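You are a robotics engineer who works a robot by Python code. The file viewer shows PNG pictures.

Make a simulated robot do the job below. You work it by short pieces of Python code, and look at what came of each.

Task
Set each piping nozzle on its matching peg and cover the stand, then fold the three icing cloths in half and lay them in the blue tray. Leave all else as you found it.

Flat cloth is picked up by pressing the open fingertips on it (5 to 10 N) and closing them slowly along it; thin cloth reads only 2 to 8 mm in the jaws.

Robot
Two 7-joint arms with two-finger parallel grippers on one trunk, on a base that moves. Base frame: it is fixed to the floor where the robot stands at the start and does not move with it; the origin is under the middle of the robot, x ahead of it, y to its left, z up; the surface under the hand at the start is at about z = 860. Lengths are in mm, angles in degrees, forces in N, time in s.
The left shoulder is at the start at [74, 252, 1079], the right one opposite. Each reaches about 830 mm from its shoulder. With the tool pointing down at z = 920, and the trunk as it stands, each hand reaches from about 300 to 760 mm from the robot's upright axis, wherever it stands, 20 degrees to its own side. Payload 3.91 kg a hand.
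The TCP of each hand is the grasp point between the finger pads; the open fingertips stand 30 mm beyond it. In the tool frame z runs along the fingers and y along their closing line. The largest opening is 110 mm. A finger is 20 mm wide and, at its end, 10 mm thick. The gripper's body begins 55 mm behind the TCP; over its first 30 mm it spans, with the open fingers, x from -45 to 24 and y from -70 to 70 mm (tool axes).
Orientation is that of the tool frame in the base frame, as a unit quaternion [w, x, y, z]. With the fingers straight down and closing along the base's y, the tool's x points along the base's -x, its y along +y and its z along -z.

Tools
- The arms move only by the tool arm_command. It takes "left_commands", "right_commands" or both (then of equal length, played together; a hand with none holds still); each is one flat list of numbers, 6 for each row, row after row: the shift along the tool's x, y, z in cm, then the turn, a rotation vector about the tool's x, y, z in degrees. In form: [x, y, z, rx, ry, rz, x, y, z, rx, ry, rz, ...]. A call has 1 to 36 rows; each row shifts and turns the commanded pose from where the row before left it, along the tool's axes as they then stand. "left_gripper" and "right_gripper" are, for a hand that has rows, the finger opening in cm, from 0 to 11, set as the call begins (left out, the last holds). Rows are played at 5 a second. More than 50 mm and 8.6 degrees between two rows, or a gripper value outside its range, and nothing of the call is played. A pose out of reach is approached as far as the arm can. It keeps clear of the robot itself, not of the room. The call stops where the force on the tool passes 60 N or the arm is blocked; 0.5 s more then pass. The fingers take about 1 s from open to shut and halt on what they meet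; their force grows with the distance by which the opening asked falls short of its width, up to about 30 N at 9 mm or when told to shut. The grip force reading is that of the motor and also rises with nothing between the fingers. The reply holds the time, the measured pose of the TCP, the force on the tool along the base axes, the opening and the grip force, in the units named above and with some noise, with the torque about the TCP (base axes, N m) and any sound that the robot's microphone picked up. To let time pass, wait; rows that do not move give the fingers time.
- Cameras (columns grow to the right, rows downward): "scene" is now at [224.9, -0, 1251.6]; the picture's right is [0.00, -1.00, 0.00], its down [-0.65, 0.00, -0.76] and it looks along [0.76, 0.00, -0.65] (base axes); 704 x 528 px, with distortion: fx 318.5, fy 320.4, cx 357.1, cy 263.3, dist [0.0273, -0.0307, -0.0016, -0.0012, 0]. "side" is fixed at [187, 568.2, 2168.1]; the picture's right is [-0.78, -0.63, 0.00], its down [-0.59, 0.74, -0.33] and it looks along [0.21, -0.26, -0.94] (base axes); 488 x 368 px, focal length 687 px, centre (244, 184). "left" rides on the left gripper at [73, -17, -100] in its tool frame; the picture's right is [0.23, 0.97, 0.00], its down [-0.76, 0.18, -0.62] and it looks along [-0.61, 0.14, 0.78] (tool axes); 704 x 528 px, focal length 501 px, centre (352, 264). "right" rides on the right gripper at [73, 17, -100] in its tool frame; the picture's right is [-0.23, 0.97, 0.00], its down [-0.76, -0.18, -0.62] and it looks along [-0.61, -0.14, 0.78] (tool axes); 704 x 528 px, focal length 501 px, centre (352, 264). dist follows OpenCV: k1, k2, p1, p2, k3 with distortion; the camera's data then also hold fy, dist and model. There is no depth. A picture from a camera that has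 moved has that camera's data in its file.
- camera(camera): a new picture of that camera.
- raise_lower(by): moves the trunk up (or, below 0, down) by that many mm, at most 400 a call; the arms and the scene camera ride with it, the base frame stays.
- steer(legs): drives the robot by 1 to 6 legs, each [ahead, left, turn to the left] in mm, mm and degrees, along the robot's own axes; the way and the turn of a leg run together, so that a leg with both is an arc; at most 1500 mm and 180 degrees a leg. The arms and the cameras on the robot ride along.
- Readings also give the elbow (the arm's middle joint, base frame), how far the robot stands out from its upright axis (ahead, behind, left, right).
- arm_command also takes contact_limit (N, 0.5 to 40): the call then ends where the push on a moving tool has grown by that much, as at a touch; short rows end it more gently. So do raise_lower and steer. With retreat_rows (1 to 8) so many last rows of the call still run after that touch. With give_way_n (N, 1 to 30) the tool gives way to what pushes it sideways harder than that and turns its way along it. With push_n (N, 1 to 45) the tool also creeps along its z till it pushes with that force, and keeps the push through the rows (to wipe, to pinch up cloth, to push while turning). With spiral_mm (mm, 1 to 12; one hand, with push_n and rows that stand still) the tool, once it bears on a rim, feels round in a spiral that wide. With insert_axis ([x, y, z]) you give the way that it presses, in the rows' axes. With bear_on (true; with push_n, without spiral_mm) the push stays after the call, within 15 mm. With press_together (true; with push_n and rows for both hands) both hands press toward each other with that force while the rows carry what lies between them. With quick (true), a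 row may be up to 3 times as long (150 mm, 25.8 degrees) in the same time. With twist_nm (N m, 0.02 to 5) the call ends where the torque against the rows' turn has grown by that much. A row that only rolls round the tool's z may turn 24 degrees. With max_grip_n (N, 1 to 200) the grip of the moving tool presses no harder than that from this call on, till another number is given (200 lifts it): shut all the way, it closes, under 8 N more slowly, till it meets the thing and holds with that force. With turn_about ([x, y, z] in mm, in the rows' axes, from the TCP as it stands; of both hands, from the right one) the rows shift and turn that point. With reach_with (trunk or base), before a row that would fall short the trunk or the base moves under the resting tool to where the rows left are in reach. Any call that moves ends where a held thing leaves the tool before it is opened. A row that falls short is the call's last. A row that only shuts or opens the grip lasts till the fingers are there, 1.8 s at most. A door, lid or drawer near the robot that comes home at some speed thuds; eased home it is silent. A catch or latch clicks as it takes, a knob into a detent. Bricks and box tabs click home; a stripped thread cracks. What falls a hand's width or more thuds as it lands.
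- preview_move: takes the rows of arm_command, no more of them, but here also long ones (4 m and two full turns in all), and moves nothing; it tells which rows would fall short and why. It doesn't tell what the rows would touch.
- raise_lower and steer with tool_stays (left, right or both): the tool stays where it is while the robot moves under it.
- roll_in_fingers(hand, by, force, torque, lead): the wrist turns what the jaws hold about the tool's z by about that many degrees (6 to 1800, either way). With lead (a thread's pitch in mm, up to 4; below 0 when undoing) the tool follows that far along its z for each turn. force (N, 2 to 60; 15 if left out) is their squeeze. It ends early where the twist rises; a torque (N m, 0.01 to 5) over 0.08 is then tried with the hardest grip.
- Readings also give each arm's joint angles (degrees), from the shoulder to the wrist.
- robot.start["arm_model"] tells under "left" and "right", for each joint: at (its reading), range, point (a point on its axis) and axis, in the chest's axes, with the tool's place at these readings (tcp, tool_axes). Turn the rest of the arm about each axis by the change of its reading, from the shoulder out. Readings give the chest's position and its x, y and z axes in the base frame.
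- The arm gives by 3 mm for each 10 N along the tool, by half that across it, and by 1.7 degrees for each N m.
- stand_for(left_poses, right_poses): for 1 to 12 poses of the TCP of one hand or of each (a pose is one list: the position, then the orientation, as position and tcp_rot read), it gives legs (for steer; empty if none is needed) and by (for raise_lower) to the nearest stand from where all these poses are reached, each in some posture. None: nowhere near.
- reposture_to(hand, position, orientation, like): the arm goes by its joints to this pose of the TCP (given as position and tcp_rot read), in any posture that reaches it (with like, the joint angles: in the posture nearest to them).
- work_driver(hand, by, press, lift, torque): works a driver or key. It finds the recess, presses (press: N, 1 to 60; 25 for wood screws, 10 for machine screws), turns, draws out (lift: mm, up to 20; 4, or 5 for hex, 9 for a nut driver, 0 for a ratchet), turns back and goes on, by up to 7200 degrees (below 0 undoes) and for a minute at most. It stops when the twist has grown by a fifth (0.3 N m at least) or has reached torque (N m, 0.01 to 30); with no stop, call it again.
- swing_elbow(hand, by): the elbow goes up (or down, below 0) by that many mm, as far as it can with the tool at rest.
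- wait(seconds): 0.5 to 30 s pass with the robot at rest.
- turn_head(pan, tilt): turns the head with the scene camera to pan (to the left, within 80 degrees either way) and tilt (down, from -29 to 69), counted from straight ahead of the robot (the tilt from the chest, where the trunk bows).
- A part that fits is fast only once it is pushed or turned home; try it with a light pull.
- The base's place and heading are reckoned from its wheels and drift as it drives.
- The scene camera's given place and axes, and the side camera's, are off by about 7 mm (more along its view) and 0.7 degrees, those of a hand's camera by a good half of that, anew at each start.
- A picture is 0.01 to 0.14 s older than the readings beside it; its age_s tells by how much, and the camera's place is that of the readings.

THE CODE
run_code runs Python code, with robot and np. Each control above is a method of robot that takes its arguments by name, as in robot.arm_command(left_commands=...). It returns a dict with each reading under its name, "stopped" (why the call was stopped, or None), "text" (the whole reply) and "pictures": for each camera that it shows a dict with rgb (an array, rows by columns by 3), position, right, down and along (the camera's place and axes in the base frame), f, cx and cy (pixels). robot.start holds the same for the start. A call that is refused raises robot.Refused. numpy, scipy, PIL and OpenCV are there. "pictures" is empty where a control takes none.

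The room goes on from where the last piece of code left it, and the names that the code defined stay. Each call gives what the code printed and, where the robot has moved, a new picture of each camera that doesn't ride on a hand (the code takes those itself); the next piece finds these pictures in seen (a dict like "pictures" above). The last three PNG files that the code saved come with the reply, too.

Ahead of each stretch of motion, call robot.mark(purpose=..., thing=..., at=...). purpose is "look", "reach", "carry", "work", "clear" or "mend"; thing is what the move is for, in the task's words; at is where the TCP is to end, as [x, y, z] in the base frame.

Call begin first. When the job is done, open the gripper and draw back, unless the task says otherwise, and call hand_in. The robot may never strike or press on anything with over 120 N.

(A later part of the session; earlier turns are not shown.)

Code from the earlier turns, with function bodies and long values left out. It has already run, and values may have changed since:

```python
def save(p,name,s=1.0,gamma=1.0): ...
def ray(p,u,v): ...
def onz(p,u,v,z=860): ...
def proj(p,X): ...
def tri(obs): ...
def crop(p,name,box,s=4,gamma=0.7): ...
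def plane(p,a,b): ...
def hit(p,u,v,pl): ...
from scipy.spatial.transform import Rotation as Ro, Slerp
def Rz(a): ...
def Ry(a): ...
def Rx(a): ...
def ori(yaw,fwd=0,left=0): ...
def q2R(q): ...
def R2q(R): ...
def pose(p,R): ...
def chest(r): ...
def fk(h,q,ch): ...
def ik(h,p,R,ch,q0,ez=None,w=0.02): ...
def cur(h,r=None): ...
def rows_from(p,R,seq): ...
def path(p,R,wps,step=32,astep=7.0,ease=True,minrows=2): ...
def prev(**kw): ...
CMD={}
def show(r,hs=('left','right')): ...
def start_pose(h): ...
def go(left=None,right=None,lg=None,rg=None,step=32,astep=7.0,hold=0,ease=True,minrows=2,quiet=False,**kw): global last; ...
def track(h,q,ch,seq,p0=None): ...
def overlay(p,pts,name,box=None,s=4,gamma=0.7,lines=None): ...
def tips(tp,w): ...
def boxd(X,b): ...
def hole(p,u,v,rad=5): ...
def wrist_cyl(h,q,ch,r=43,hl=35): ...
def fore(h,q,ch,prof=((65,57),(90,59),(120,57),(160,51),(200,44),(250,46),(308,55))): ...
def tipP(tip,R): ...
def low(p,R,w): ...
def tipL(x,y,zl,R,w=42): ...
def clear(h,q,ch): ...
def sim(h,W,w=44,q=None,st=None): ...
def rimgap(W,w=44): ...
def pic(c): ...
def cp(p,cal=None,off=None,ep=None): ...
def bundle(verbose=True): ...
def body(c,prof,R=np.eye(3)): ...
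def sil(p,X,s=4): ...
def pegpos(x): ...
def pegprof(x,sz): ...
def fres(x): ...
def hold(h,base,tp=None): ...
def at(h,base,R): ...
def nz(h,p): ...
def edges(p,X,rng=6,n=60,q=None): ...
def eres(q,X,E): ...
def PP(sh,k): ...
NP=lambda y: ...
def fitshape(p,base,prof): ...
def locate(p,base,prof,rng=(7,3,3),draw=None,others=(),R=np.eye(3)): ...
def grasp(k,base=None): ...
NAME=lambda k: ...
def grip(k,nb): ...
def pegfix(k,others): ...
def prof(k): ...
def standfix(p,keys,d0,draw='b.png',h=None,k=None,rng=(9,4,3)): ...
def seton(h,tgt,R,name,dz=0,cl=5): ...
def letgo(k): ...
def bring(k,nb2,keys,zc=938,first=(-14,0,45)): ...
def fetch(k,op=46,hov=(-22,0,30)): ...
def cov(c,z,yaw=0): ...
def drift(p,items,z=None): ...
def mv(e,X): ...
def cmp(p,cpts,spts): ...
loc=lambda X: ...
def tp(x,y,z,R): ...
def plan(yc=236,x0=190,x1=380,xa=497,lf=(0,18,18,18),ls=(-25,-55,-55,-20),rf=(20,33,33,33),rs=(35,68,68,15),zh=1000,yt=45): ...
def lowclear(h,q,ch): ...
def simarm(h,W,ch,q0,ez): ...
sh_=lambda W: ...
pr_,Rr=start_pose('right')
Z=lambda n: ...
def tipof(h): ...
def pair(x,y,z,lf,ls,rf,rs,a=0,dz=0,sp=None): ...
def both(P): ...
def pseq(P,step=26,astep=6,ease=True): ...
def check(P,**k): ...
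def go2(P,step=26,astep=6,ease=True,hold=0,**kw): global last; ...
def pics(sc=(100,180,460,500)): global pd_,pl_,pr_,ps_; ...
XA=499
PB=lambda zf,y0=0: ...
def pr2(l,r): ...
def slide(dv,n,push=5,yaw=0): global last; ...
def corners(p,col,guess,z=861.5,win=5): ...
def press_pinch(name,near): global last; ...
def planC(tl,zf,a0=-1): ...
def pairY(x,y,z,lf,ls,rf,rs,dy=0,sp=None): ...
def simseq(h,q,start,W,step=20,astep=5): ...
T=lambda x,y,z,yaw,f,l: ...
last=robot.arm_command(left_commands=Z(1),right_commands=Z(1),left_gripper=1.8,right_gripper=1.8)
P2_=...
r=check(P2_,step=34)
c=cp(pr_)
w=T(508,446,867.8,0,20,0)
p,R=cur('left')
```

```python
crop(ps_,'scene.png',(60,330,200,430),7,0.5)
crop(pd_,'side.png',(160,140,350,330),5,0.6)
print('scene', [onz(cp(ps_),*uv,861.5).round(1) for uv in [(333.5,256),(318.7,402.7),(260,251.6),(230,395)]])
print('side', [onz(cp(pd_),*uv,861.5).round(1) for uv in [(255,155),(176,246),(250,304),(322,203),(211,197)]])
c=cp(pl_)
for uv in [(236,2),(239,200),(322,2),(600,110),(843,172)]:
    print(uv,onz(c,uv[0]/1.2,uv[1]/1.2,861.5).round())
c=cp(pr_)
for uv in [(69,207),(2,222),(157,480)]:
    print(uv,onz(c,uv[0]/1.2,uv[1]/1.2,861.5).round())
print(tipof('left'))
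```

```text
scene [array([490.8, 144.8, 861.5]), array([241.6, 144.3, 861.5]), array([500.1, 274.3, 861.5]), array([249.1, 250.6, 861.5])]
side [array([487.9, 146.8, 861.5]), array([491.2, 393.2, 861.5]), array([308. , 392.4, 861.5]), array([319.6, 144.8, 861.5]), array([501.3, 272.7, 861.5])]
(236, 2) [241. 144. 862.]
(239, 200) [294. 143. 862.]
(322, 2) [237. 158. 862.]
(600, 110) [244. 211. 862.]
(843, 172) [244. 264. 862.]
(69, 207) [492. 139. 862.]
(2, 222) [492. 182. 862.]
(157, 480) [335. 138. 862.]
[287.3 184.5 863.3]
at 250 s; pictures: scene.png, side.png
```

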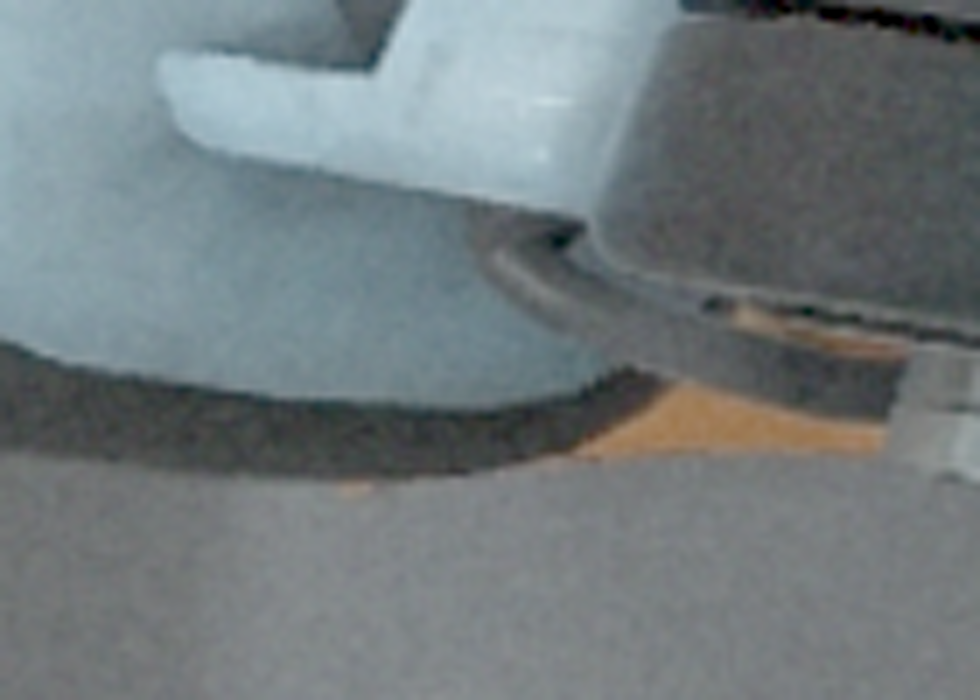

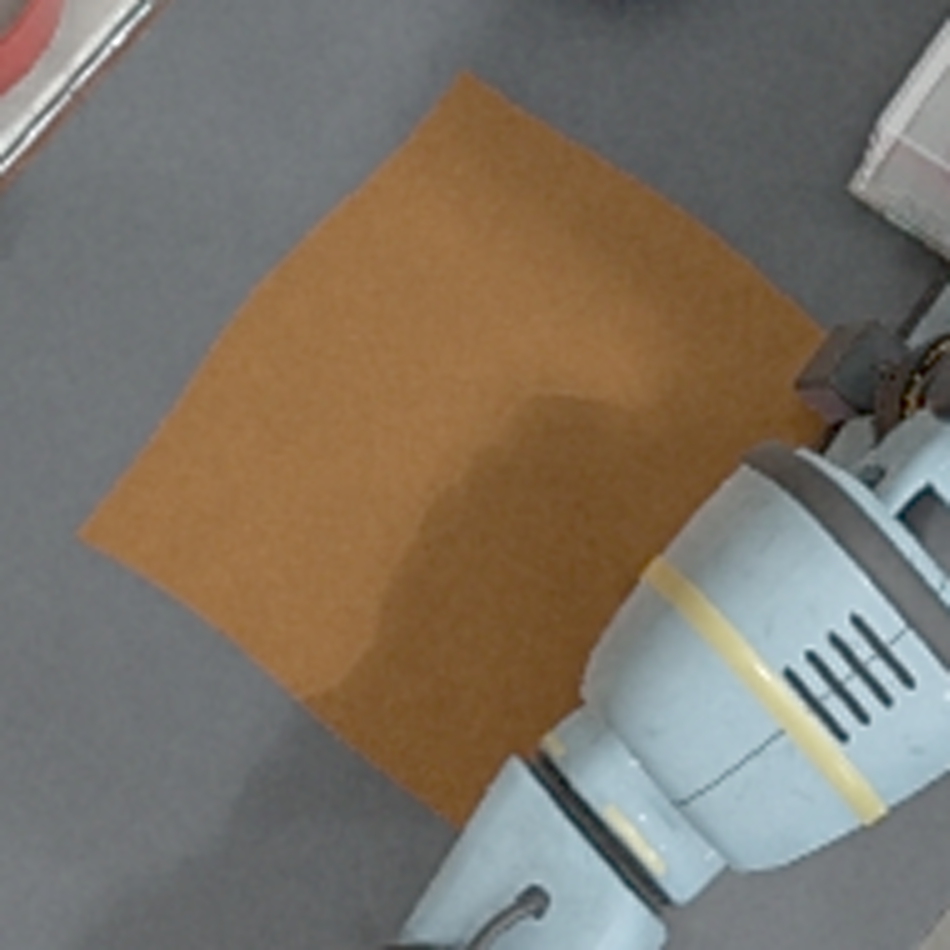

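```python
print(onz(cp(ps_),108,400.5,861.5))
CMD.pop('left',None)
PH=[pr2((282,186,884,0,20,0),(451,-55,986,180,26,5)),pr2((278,225,895,0,16,0),(452,90,975,180,26,4)),pr2((275,268,890,0,10,0),(458,235,920,180,27,1)),pr2((275,272,886,0,10,0),(464,265,888,180,27,0))]
r=check(PH,step=30)
qL=last['left_joint angles'];qR=last['right_joint angles'];sL=start_pose('left');sR=start_pose('right')
qL,sL=simseq('left',qL,sL,[p[0] for p in PH]+[T(279,272,866,0,10,0)])
qR,sR=simseq('right',qR,sR,[p[1] for p in PH]+[T(474,265,869.5,180,27,0)])
sp0=194
lift=[pair(280,271,905,10,0,27,5,-1.5,2,sp0),pair(305,264,1000,10,-10,30,36,-1,0,sp0)]
car=[pair(380,215,1003,10,-36,34,59,-.5,0,sp0),pairY(465,150,1000,8,-58,37,66,8,sp0),pairY(XA-4,125,994,7,-63,37,65,12,sp0)]
lay=[pairY(XA-4,80,986,7,-62,37,63,12,sp0),pairY(XA-4,35,962,7,-55,37,53,10,sp0),pairY(XA-4,-20,932,8,-47,37,38,7,sp0),pairY(XA-4,-65,908,9,-40,37,20,4,sp0),pairY(XA-4,-92,890,10,-36,37,8,0,sp0)]
for Pq in (lift,car,lay):
    qL,sL=simseq('left',qL,sL,[p[0] for p in Pq]);qR,sR=simseq('right',qR,sR,[p[1] for p in Pq])
```

```text
[239.7 392.6 861.5]
left 15 rows; shelf,bracket,cover,bodyz,body-shelf [204. 262.  22. 947. 252.] qmin [ 109.   31.  -79.  134. -114.  102.  -95.] qmax [111.  48. -71. 136. -99. 105. -82.] elbow [ 189.3  569.8 1036.9]
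right 15 rows; shelf,bracket,cover,bodyz,body-shelf [ 92. 123.  67. 943.  30.] qmin [ 123.  -20.  -92.   53. -113.   81.   67.] qmax [ 129.   39.  -81.  106. -103.   88.   80.] elbow [ 243.7  -19.2 1088.1]
right hand would fall short: row 13, 14, 15 (row 13: the arm would meet the robot's body; short by 7.0 mm and 0.0 degrees; no clear posture reaches the last pose from here; it does with the base 71.0 mm ahead and 71.0 to the left; it does with the tool turned by [13.0, 0.0, 7.0] degrees about the base axes; with reach_with the robot looks for a place from which the rows are in reach)
left 9 shelf,brk,cover,bodyz,body-shelf [204. 262.  21. 943. 252.] q [ 106.   48.  -73.  134. -103.  100.  -96.] el [ 186.  571. 1027.] err 0.0 min [ 106.   30.  -79.  134. -115.  100.  -96.] max [ 111.   48.  -72.  136. -100.  105.  -81.]
right 22 shelf,brk,cover,bodyz,body-shelf [ 92. 123.  57. 925.  30.] q [ 121.  -21.  -93.   49. -114.   79.   73.] el [ 241.  -13. 1077.] err 0.0 min [ 121.  -21.  -93.   49. -114.   79.   68.] max [ 129.   39.  -81.  106. -103.   88.   80.]
left 9 shelf,brk,cover,bodyz,body-shelf [178. 249. 109. 954. 173.] q [ 118.   48.  -60.  125.  -83.  102. -102.] el [ 192.  571. 1082.] err 0.0 min [ 107.   47.  -73.  125. -102.  100. -102.] max [118.  48. -60. 134. -83. 103. -97.]
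right 11 shelf,brk,cover,bodyz,body-shelf [ 64. 169.  60. 932.   3.] q [ 122.   -1.  -78.   74. -116.   62.   88.] el [ 273. -129. 1091.] err 0.0 min [ 121.  -21.  -92.   50. -116.   62.   74.] max [ 124.   -1.  -78.   74. -113.   79.   88.]
left 15 shelf,brk,cover,bodyz,body-shelf [ 34. 236. 166. 969.  43.] q [  98.   30.  -49.   82.  -75.   65. -136.] el [231. 487. 980.] err 0.0 min [  98.   30.  -59.   82.  -84.   65. -136.] max [ 117.   49.  -49.  124.  -75.  100. -103.]
right 15 shelf,brk,cover,bodyz,body-shelf [ 30. 103.  17. 948.   6.] q [110.   3. -56.  36. -85.  38.  33.] el [ 271. -153. 1035.] err 0.0 min [ 109.    0.  -77.   36. -118.   33.   33.] max [121.   9. -56.  74. -85.  60.  88.]
left 15 shelf,brk,cover,bodyz,body-shelf [ 34. 212.  37. 913.  56.] q [ 110.   -6.  -72.   54.  -99.   63. -121.] el [ 269.  277. 1029.] err 0.0 min [  98.   -6.  -72.   54.  -99.   62. -136.] max [ 110.   29.  -49.   82.  -76.   65. -121.]
right 16 shelf,brk,cover,bodyz,body-shelf [ 40.  46.  20. 921.  64.] q [ 116.   16.  -80.   43. -110.   56.   32.] el [ 267. -223. 1058.] err 0.0 min [ 109.    4.  -80.   37. -110.   38.   31.] max [116.  17. -56.  43. -85.  56.  33.]
at 250 s; pictures: scene, side
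```

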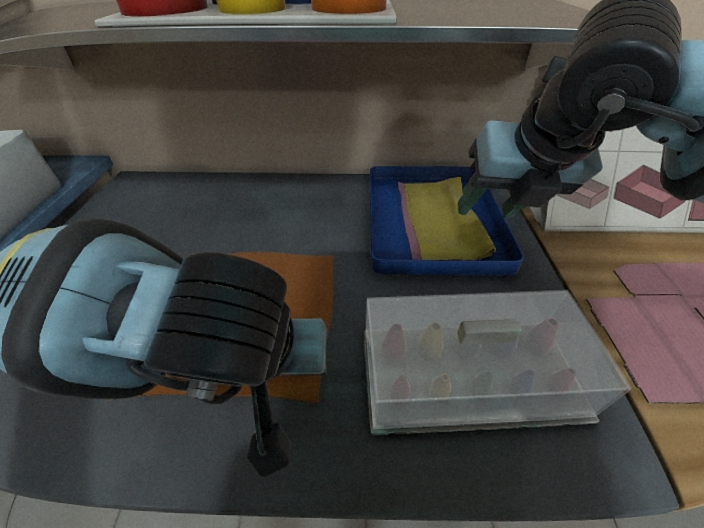

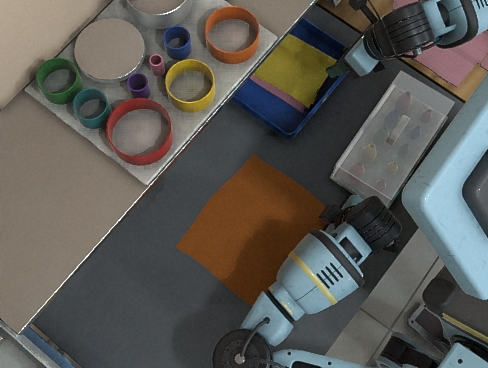

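```python
def pv(P,step=30):
    st,out=pseq(P,step)
    return robot.preview_move(left_commands=rows_from(*st[0],out[0]),right_commands=rows_from(*st[1],out[1]))['text'][:170]
for (y,lf,rf,rs) in [(265,10,27,0),(265,0,27,0),(265,5,20,0),(265,10,20,0),(255,10,27,0),(245,10,27,0),(235,10,27,0),(225,10,27,0),(265,5,15,0)]:
    Pq=[PH[0],PH[1],pr2((275,268,890,0,lf,0),(458,y-30,920,180,rf,1)),pr2((279,272,866,0,lf,0),(474,y,869,180,rf,rs))]
    print(y,lf,rf,rs,pv(Pq))
```

```text
265 10 27 0 right hand would fall short: row 13, 14, 15 (row 13: the arm would meet the robot's body; short by 17.0 mm and 0.0 degrees; no clear posture reaches the last pose from he
265 0 27 0 right hand would fall short: row 13, 14, 15 (row 13: the arm would meet the robot's body; short by 17.0 mm and 0.0 degrees; no clear posture reaches the last pose from he
265 5 20 0 right hand would fall short: row 12, 13, 14, 15 (row 12: the arm would meet the robot's body; short by 5.0 mm and 0.0 degrees; no clear posture reaches the last pose from
265 10 20 0 right hand would fall short: row 12, 13, 14, 15 (row 12: the arm would meet the robot's body; short by 5.0 mm and 0.0 degrees; no clear posture reaches the last pose from
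255 10 27 0 right hand would fall short: row 13, 14, 15 (row 13: the arm would meet the robot's body; short by 3.0 mm and 0.0 degrees; no clear posture reaches the last pose from her
245 10 27 0 right hand would fall short: row 14 (row 14: the arm would meet the robot's body; short by 7.0 mm and 0.0 degrees; no clear posture reaches the last pose from here; it do
235 10 27 0 every row is in reach
225 10 27 0 every row is in reach
265 5 15 0 right hand would fall short: row 12, 13, 14, 15 (row 12: the arm would meet the robot's body; short by 15.0 mm and 1.0 degrees; no clear posture reaches the last pose fro
at 250 s; pictures: scene, side
```

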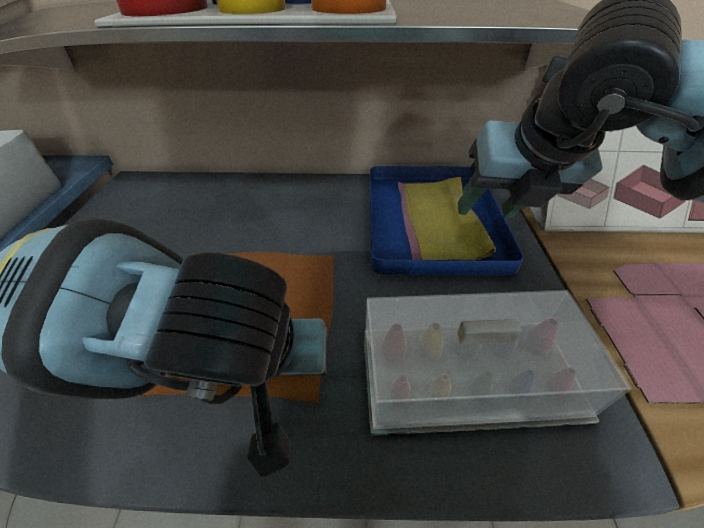

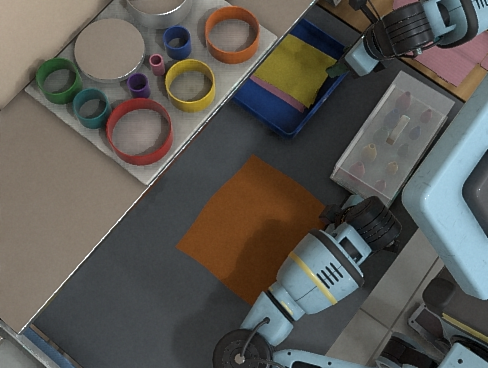

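```python
for (x,y,rf) in [(474,242,27),(474,238,27),(474,238,30),(464,238,27),(484,238,27),(474,234,27)]:
    Pq=[pr2((282,186,884,0,20,0),(451,-55,986,180,26,5)),pr2((278,215,895,0,14,0),(452,90,970,180,26,4)),pr2((275,240,890,0,10,0),(x-14,y-30,912,180,rf,2)),pr2((275,242,886,0,10,0),(x-9,y,887,180,rf,0)),pr2((279,242,866,0,10,0),(x,y,869,180,rf,0)),pr2((279,242,862,0,10,0),(x+2,y,865,180,rf,0))]
    print(x,y,rf,pv(Pq))
for uv in [(367,297),(370.5,402),(365,330)]: print(onz(cp(ps_),*uv,938).round())
print(onz(cp(ps_),326.5,350,960).round())
qL=last['left_joint angles'];sL=start_pose('left')
simseq('left',qL,sL,[T(284,152,863,0,8,0)])
```

```text
474 242 27 right hand would fall short: row 15 (row 15: the arm would meet the robot's body; short by 9.0 mm and 0.0 degrees; no clear posture reaches the last pose from here; it do
474 238 27 every row is in reach
474 238 30 every row is in reach
464 238 27 every row is in reach
484 238 27 right hand would fall short: row 15 (row 15: the arm would meet the robot's body; short by 10.0 mm and 0.0 degrees; no clear posture reaches the last pose from here; it d
474 234 27 every row is in reach
[338.  89. 938.]
[212.  86. 938.]
[291.  91. 938.]
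[253. 129. 960.]
left 5 shelf,brk,cover,bodyz,body-shelf [192. 288.   1. 935. 260.] q [ 108.   25.  -77.  122. -104.  103.  -86.] el [ 255.  454. 1017.] err 0.0 min [ 108.   25.  -80.  122. -116.  103.  -86.] max [ 109.   30.  -77.  132. -104.  104.  -82.]
at 250 s; pictures: scene, side
```

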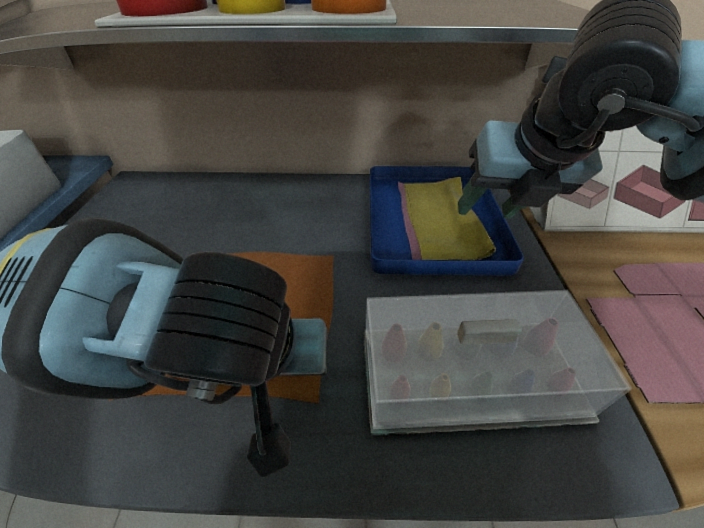

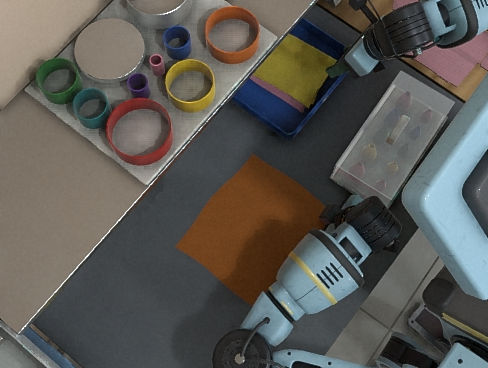

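```python
p,R=cur('left');t0_=tipof('left');R1=ori(0,8,0);t1_=t0_+[-23,-29,-2]
sl_=Slerp([0,1],Ro.from_matrix([R,R1]));ks=[0,.12,.36,.64,.88,1]
seq=[tipP(t0_+(t1_-t0_)*k,sl_(min(1,k*1.25)).as_matrix()) for k in ks]
rows=rows_from(p,R,seq)
txt=robot.preview_move(left_commands=rows)['text'];print(txt)
if txt.startswith('every'):
    robot.mark(purpose='work',thing='orange icing cloth',at=[float(v) for v in seq[-1][0]])
    last=robot.arm_command(left_commands=rows,push_n=6);CMD.pop('left',None);show(last,['left']);pics()
    crop(pd_,'side.png',(160,140,370,330),5,0.6)
```

```text
every row is in reach
left [254.7 153.8 891. ] z [0.122, -0.003, -0.993] F [3.1, 4.8, 7.9] w 50.0 g 0.0 el [253.9, 455.0, 1014.1] q [107.5, 24.8, -77.2, 126.1, -103.0, 103.9, -82.5]
t 251.6 stopped None ["left joints allow a turn about the tool's z of: [90.0, -250.0]"] chest [-74.3, 93.4, 1091.4] base [-128.9, 95.3, -0.7]
at 252 s; pictures: scene, side, right.png, scene.png, side.png
```

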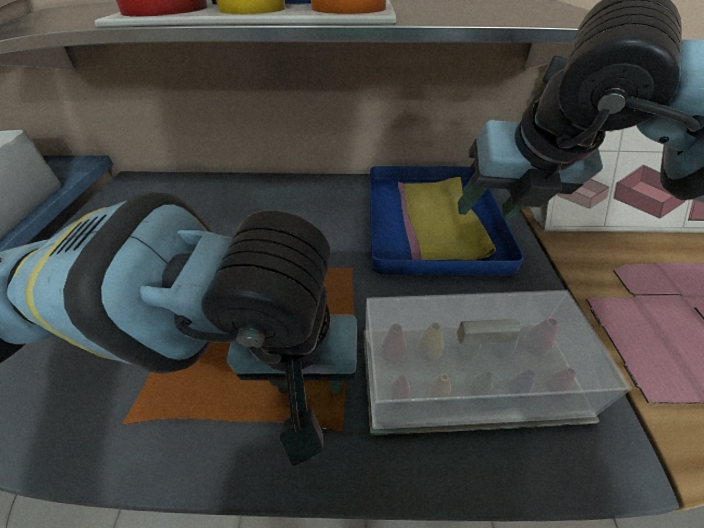

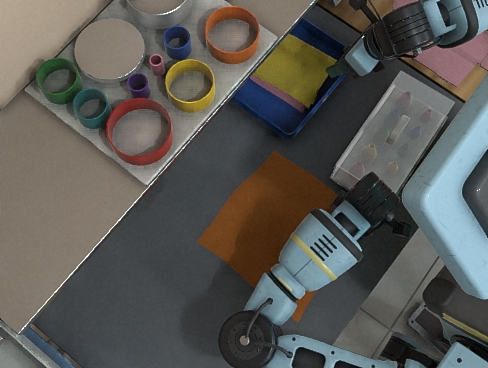

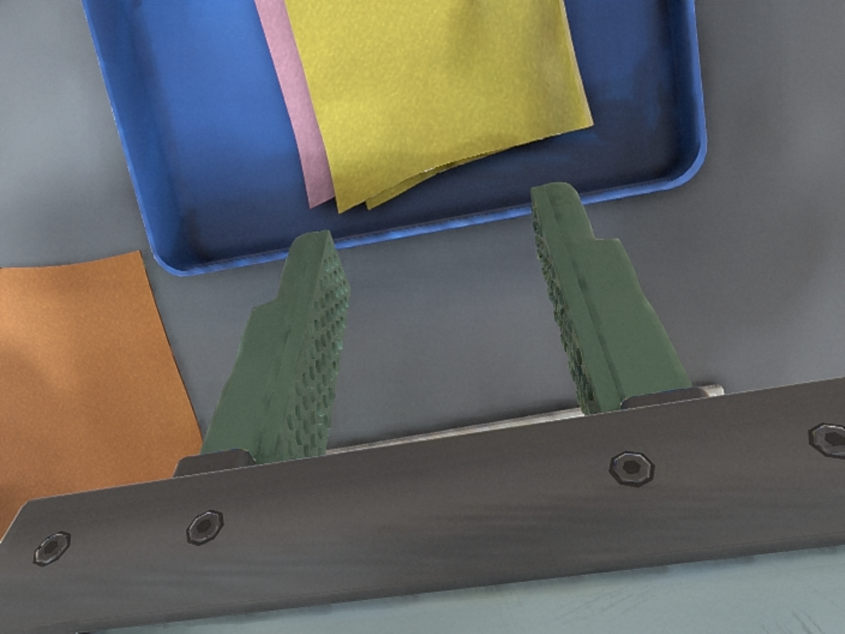

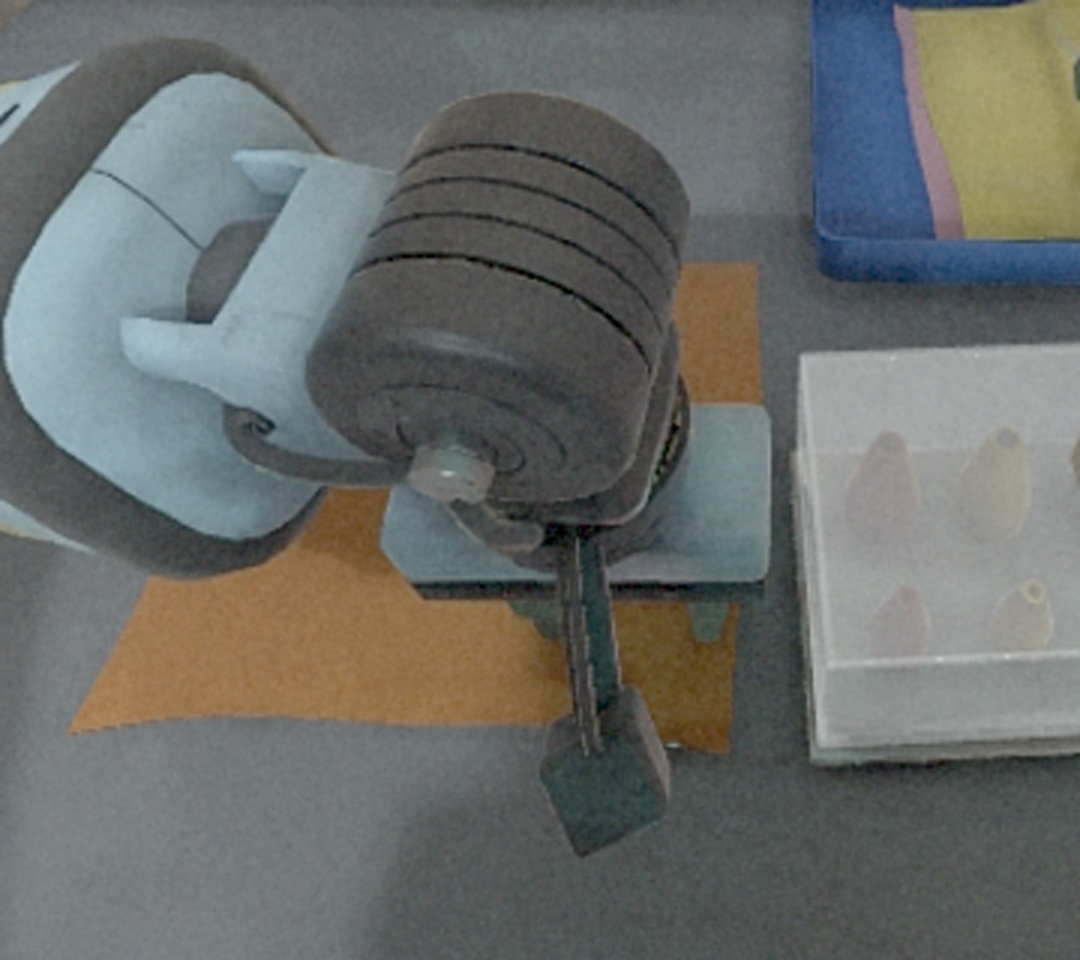

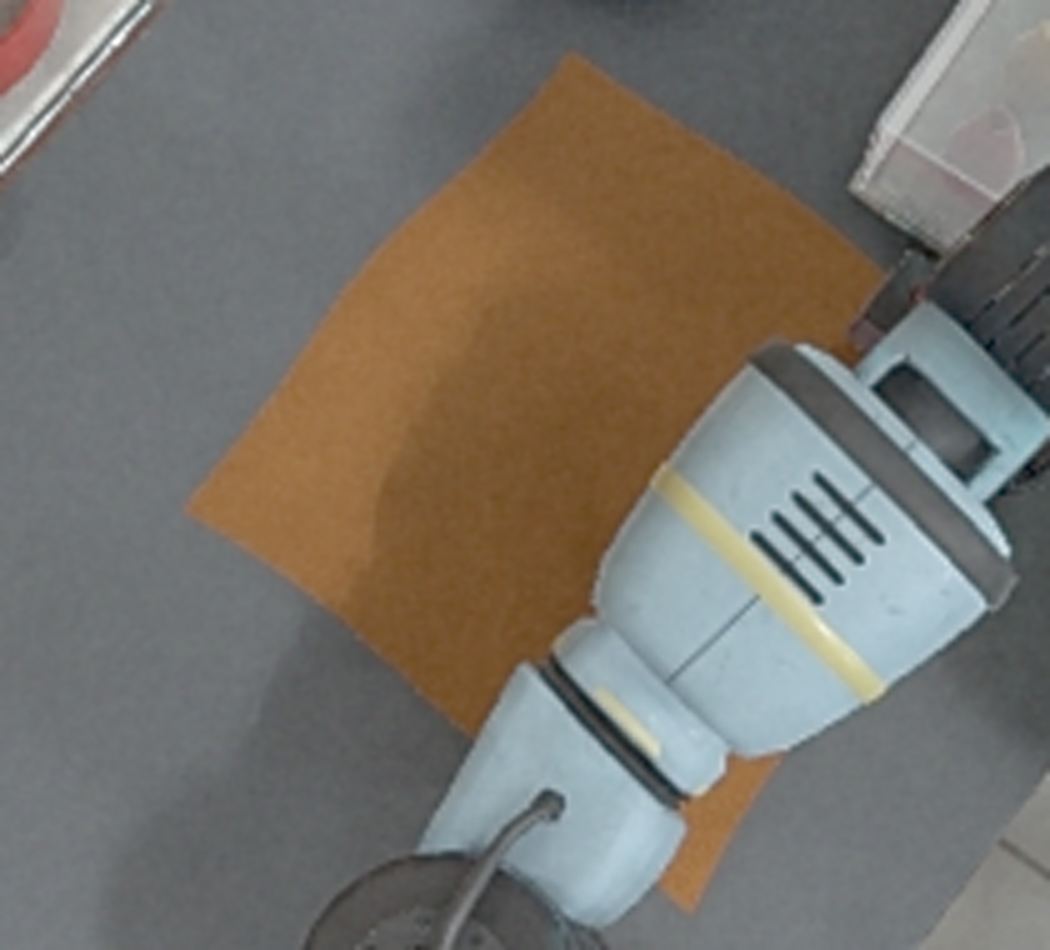

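```python
S=lambda u,v:onz(cp(ps_),100+u/3,180+v/3,861.5).round(1)
D_=lambda u,v:onz(cp(pd_),160+u/5,140+v/5,861.5).round(1)
print('scene NL,NR,FR,nearmid',S(68,734),S(727,754),S(757,264),S(400,725))
print('side FR,FL,NL,farmid',D_(571,51),D_(187,510),D_(691,914),D_(371,263))
print(tipof('left'))
```

```text
scene NL,NR,FR,nearmid [213.5 360.7 861.5] [211.1 114.7 861.5] [462.2 111.1 861.5] [219.3 237.6 861.5]
side FR,FL,NL,farmid [463.6 114.  861.5] [463.6 361.  861.5] [215.  363.9 861.5] [470.7 236.6 861.5]
[258.4 153.7 861.2]
at 252 s; pictures: none, as the robot has not moved
```

```python
PH=[pr2((257,160,878,0,8,0),(450,-55,986,180,26,5)),pr2((252,205,890,0,9,0),(442,80,972,180,26,4)),pr2((248,237,886,0,10,0),(430,203,914,180,27,2)),pr2((248,240,883,0,10,0),(438,233,885,180,27,0))]
r=check(PH+[pr2((251,240,863,0,10,0),(447,233,866,180,27,0))],step=30)
txt=pv(PH+[pr2((251,240,863,0,10,0),(447,233,866,180,27,0))])
if txt.startswith('every'):
    robot.mark(purpose='reach',thing='orange icing cloth',at=[float(v) for v in PH[-1][0][0]])
    go2(PH,step=30);pics()
```

```text
left 14 rows; shelf,bracket,cover,bodyz,body-shelf [200. 267.  15. 943. 268.] qmin [ 106.   25.  -76.  127. -104.  103.  -87.] qmax [110.  42. -72. 138. -99. 106. -81.] elbow [ 207.8  542.3 1017.5]
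right 14 rows; shelf,bracket,cover,bodyz,body-shelf [ 93. 123.  44. 921.  31.] qmin [ 121.  -12.  -93.   68. -116.   82.   68.] qmax [ 128.   38.  -81.  106. -103.   89.   85.] elbow [ 260.1  -62.7 1078.4]
every row is in reach
left [242.  238.3 909.6] z [0.156, 0.0, -0.988] F [-0.5, 0.5, -0.2] w 50.2 g 0.1 el [212.9, 544.1, 1056.9] q [114.8, 42.3, -79.9, 137.8, -97.9, 98.2, -85.5]
right [423.6 233.8 911.8] z [0.455, -0.001, -0.89] F [-0.6, -0.3, -0.2] w 50.4 g 0.1 el [261.0, -64.8, 1091.0] q [123.2, -11.8, -92.7, 70.1, -113.9, 84.2, 83.0]
t 254.9 stopped None ["left joints allow a turn about the tool's z of: [80.0, -130.0]", "right joints allow a turn about the tool's z of: [100.0, -120.0]"] chest [-74.3, 93.3, 1091.1] base [-128.9, 95.3, -0.7]
at 255 s; pictures: scene, side, left.png, right.png, scene.png
```

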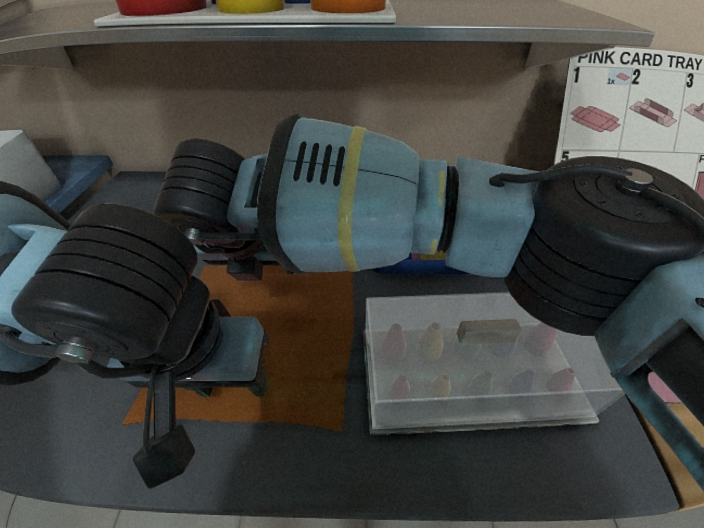

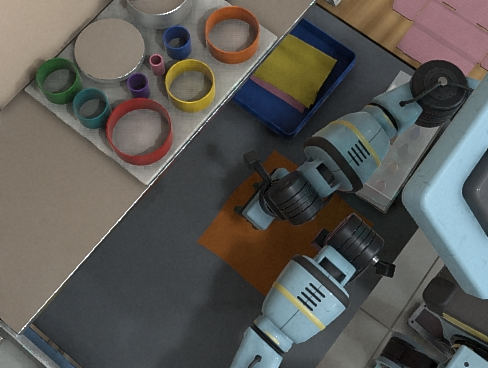

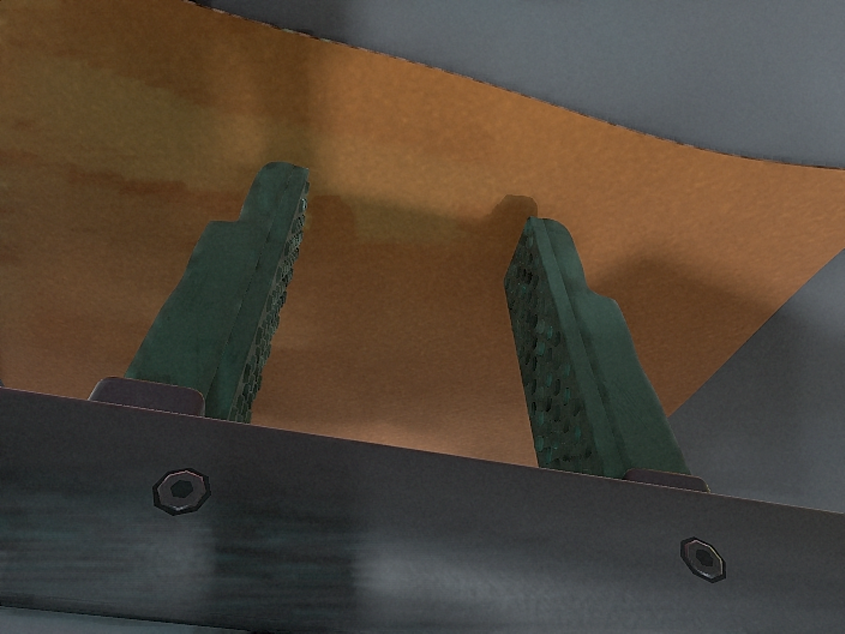

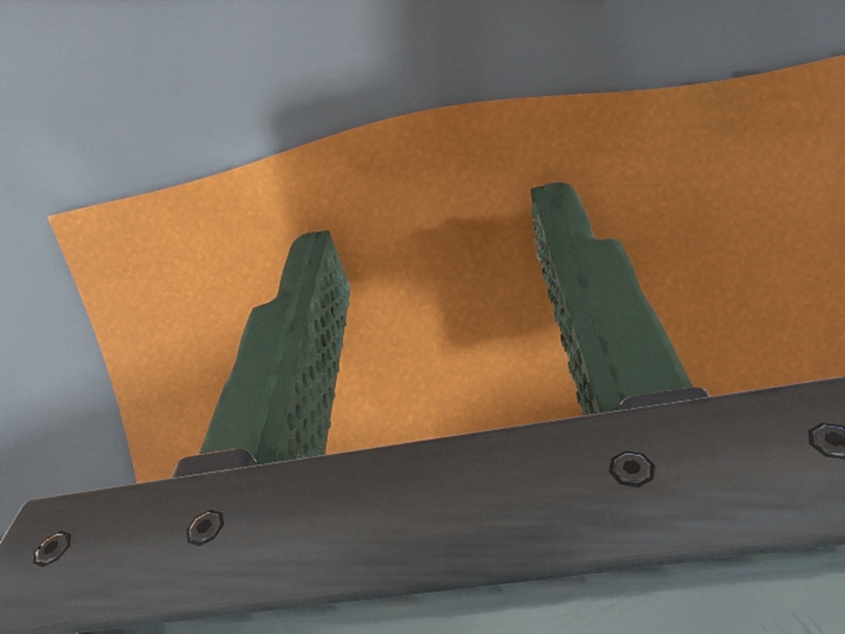

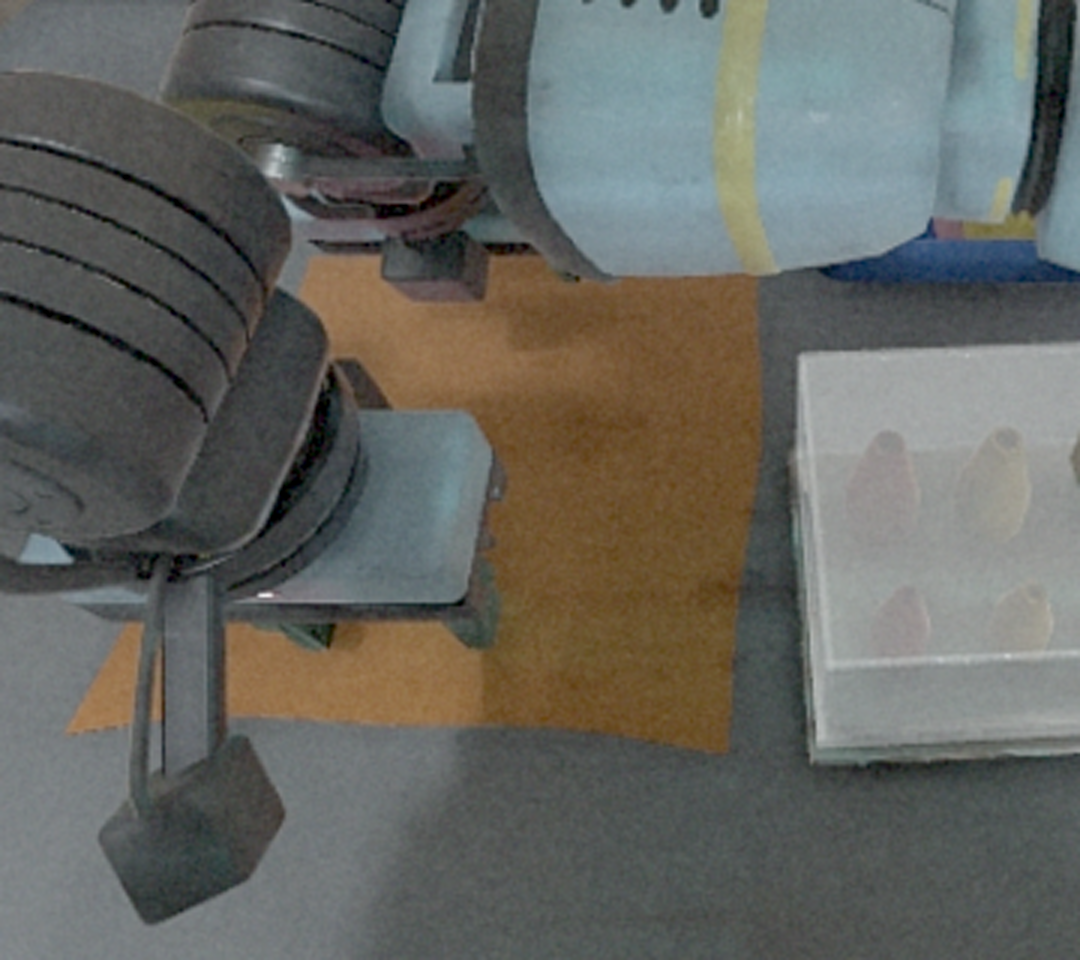

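```python
c=cp(pr_)
for uv in [(48,216),(134,483),(420,110),(843,55)]: print('R',uv,onz(c,uv[0]/1.2,uv[1]/1.2,861.5).round(1))
c=cp(pl_)
for uv in [(843,168),(843,248),(668,413),(430,67)]: print('L',uv,onz(c,uv[0]/1.2,uv[1]/1.2,861.5).round(1))
print(tipof('left'),tipof('right'))
```

```text
R (48, 216) [467.  356.2 861.5]
R (134, 483) [373.6 354.8 861.5]
R (420, 110) [474.1 233.1 861.5]
R (843, 55) [464.4 118.2 861.5]
L (843, 168) [216.2 340.4 861.5]
L (843, 248) [238.4 359.  861.5]
L (668, 413) [326.1 355.4 861.5]
L (430, 67) [216.2 234.5 861.5]
[246.7 238.3 880. ] [437.3 233.8 885.1]
at 255 s; pictures: none, as the robot has not moved
```

```python
CMD.clear()
PD_=[pr2((249,239,865.5,0,9.5,0),(446,233,869.5,180,27,0))]
robot.mark(purpose='reach',thing='orange icing cloth',at=[float(v) for v in PD_[-1][0][0]])
go2(PD_,step=10,ease=False)
press_pinch('orange icing cloth',[float(v) for v in PD_[-1][0][0]])
pics()
```

```text
left [243.9 238.7 895.5] z [0.173, -0.002, -0.985] F [-0.7, 0.3, -0.2] w 50.2 g 0.1 el [211.1, 546.2, 1048.1] q [113.1, 42.6, -81.3, 138.2, -101.6, 97.3, -85.6]
right [432.6 232.3 896.4] z [0.457, 0.004, -0.89] F [-1.1, -0.1, -0.2] w 50.4 g 0.1 el [261.0, -64.9, 1081.9] q [121.6, -11.8, -93.6, 68.4, -115.0, 82.1, 82.2]
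t 255.8 stopped None ["left joints allow a turn about the tool's z of: [80.0, -140.0]", "right joints allow a turn about the tool's z of: [100.0, -120.0]"] chest [-74.3, 93.2, 1091.1] base [-128.9, 95.3, -0.7]
left [244.4 238.6 891.3] z [0.179, 0.0, -0.984] F [0.9, -1.2, 6.1] w 50.0 g 0.1 el [210.0, 545.9, 1046.0] q [112.5, 42.7, -81.9, 138.0, -102.7, 97.0, -85.9]
right [435.1 232.6 890.9] z [0.457, 0.004, -0.89] F [-5.2, -1.2, 7.7] w 50.4 g 0.4 el [259.9, -62.8, 1078.0] q [121.0, -12.2, -94.0, 67.2, -115.4, 81.4, 81.8]
t 256.8 stopped None ['left_mean force: [-0.34, -0.31, 3.02]', 'right_mean force: [-1.66, -0.41, 1.33]', "left joints allow a turn about the tool's z of: [90.0, -140.0]", "right joints allow a turn about the tool's z of: [100.0, -110.0]"] chest [-75.1, 92.8, 1091.3] base [-128.9, 95.3, -0.7]
left [244.8 238.8 891.3] z [0.173, 0.0, -0.985] F [-0.2, 0.9, 6.8] w 4.3 g 4.8 el [210.0, 546.0, 1044.9] q [112.4, 42.6, -81.6, 137.8, -102.5, 97.2, -86.0]
right [436.7 232.6 890.7] z [0.459, 0.001, -0.889] F [-1.1, -0.7, 7.3] w 2.5 g 9.5 el [259.9, -62.0, 1078.1] q [121.0, -12.4, -94.0, 66.7, -115.4, 81.4, 81.5]
t 261.8 stopped None ['left_mean force: [-0.05, 0.8, 6.86]', 'right_mean force: [-1.14, -0.31, 7.31]', "left joints allow a turn about the tool's z of: [90.0, -140.0]", "right joints allow a turn about the tool's z of: [100.0, -110.0]"] chest [-74.8, 93.1, 1091.1] base [-128.9, 95.3, -0.7]
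at 262 s; pictures: scene, side, left.png, right.png, scene.png
```

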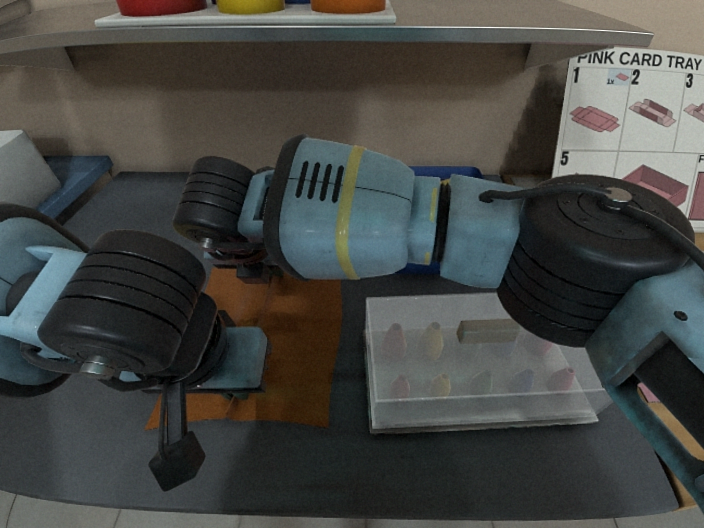

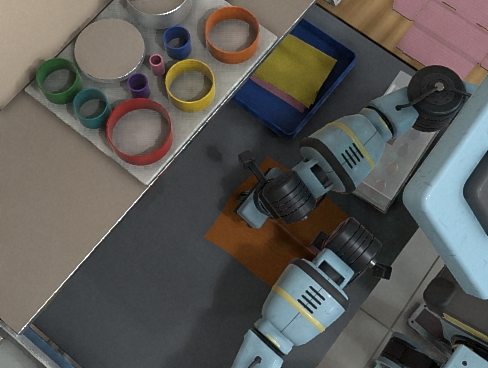

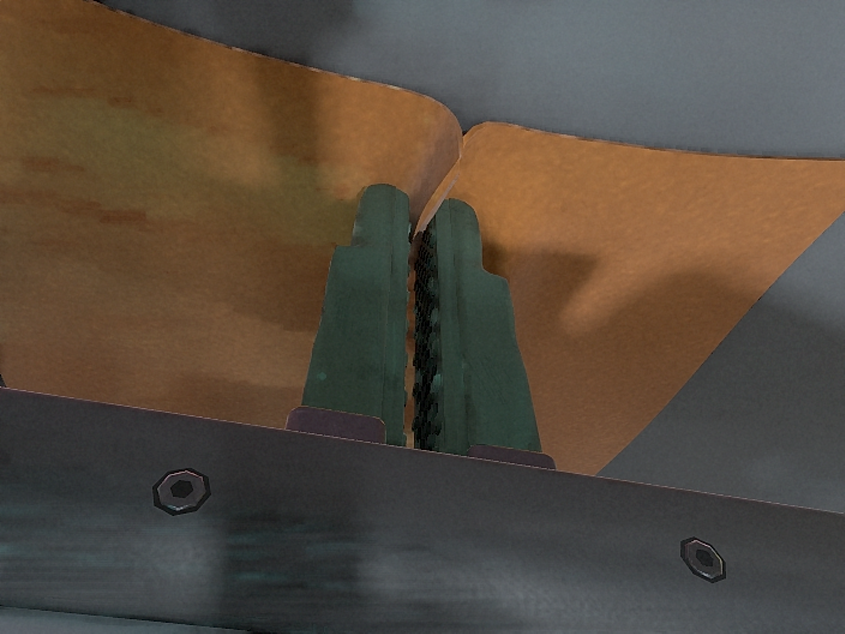

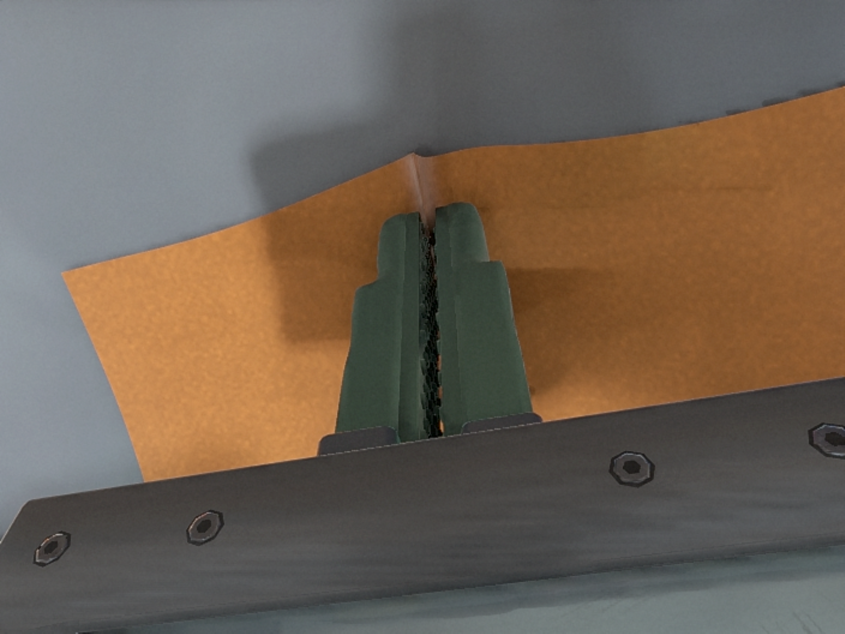

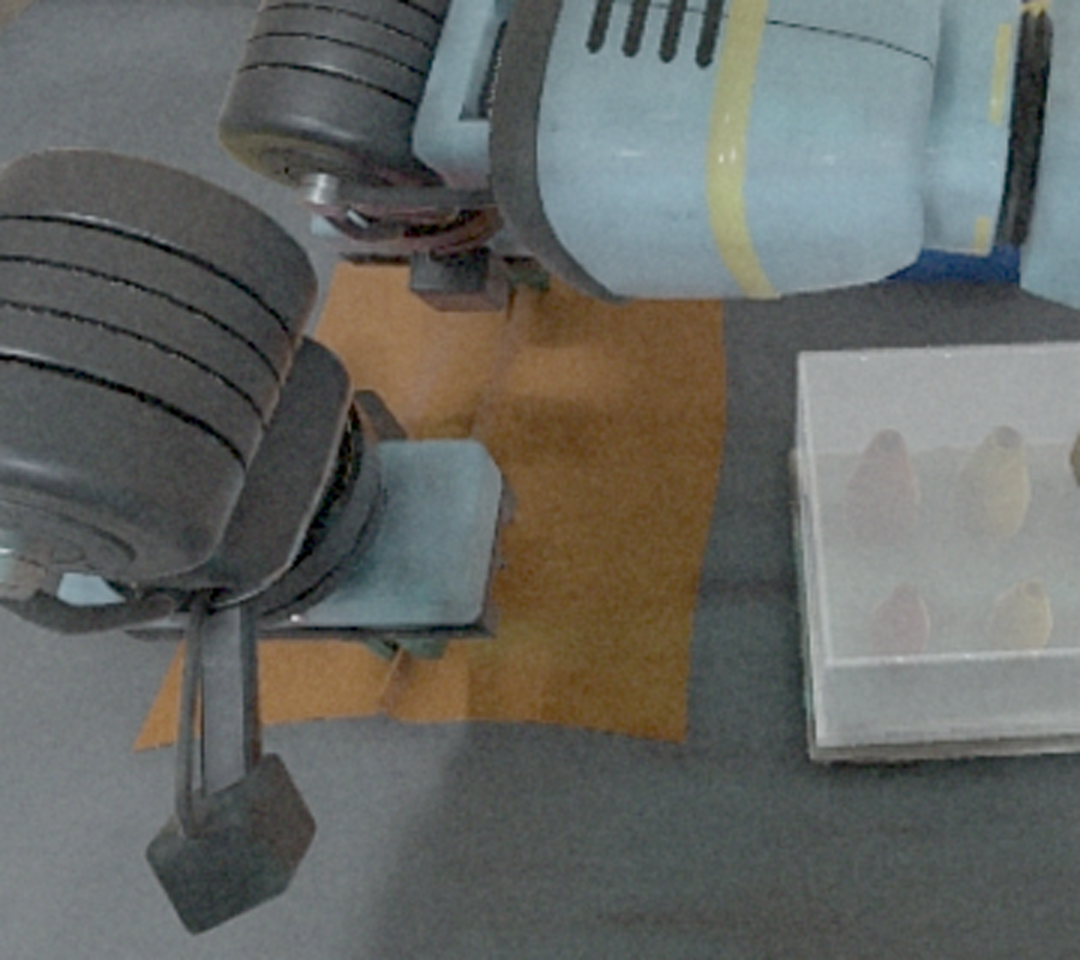

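```python
crop(pl_,'left.png',(280,60,450,260),5,0.7)
crop(pd_,'side.png',(190,140,370,300),5,0.6)
print(S(133,751),S(686,742))
c=cp(pr_)
for uv in [(62,272),(143,482),(843,86)]: print('R',uv,onz(c,uv[0]/1.2,uv[1]/1.2,861.5).round(1))
rr=robot.camera(camera='left');print(rr['text'][:900])
```

```text
[207.8 333.  861.5] [214.4 129.8 861.5]
R (62, 272) [462.4 340.8 861.5]
R (143, 482) [395.5 335.6 861.5]
R (843, 86) [468.3 129.6 861.5]
taken
at 262 s; pictures: left.png, side.png
```

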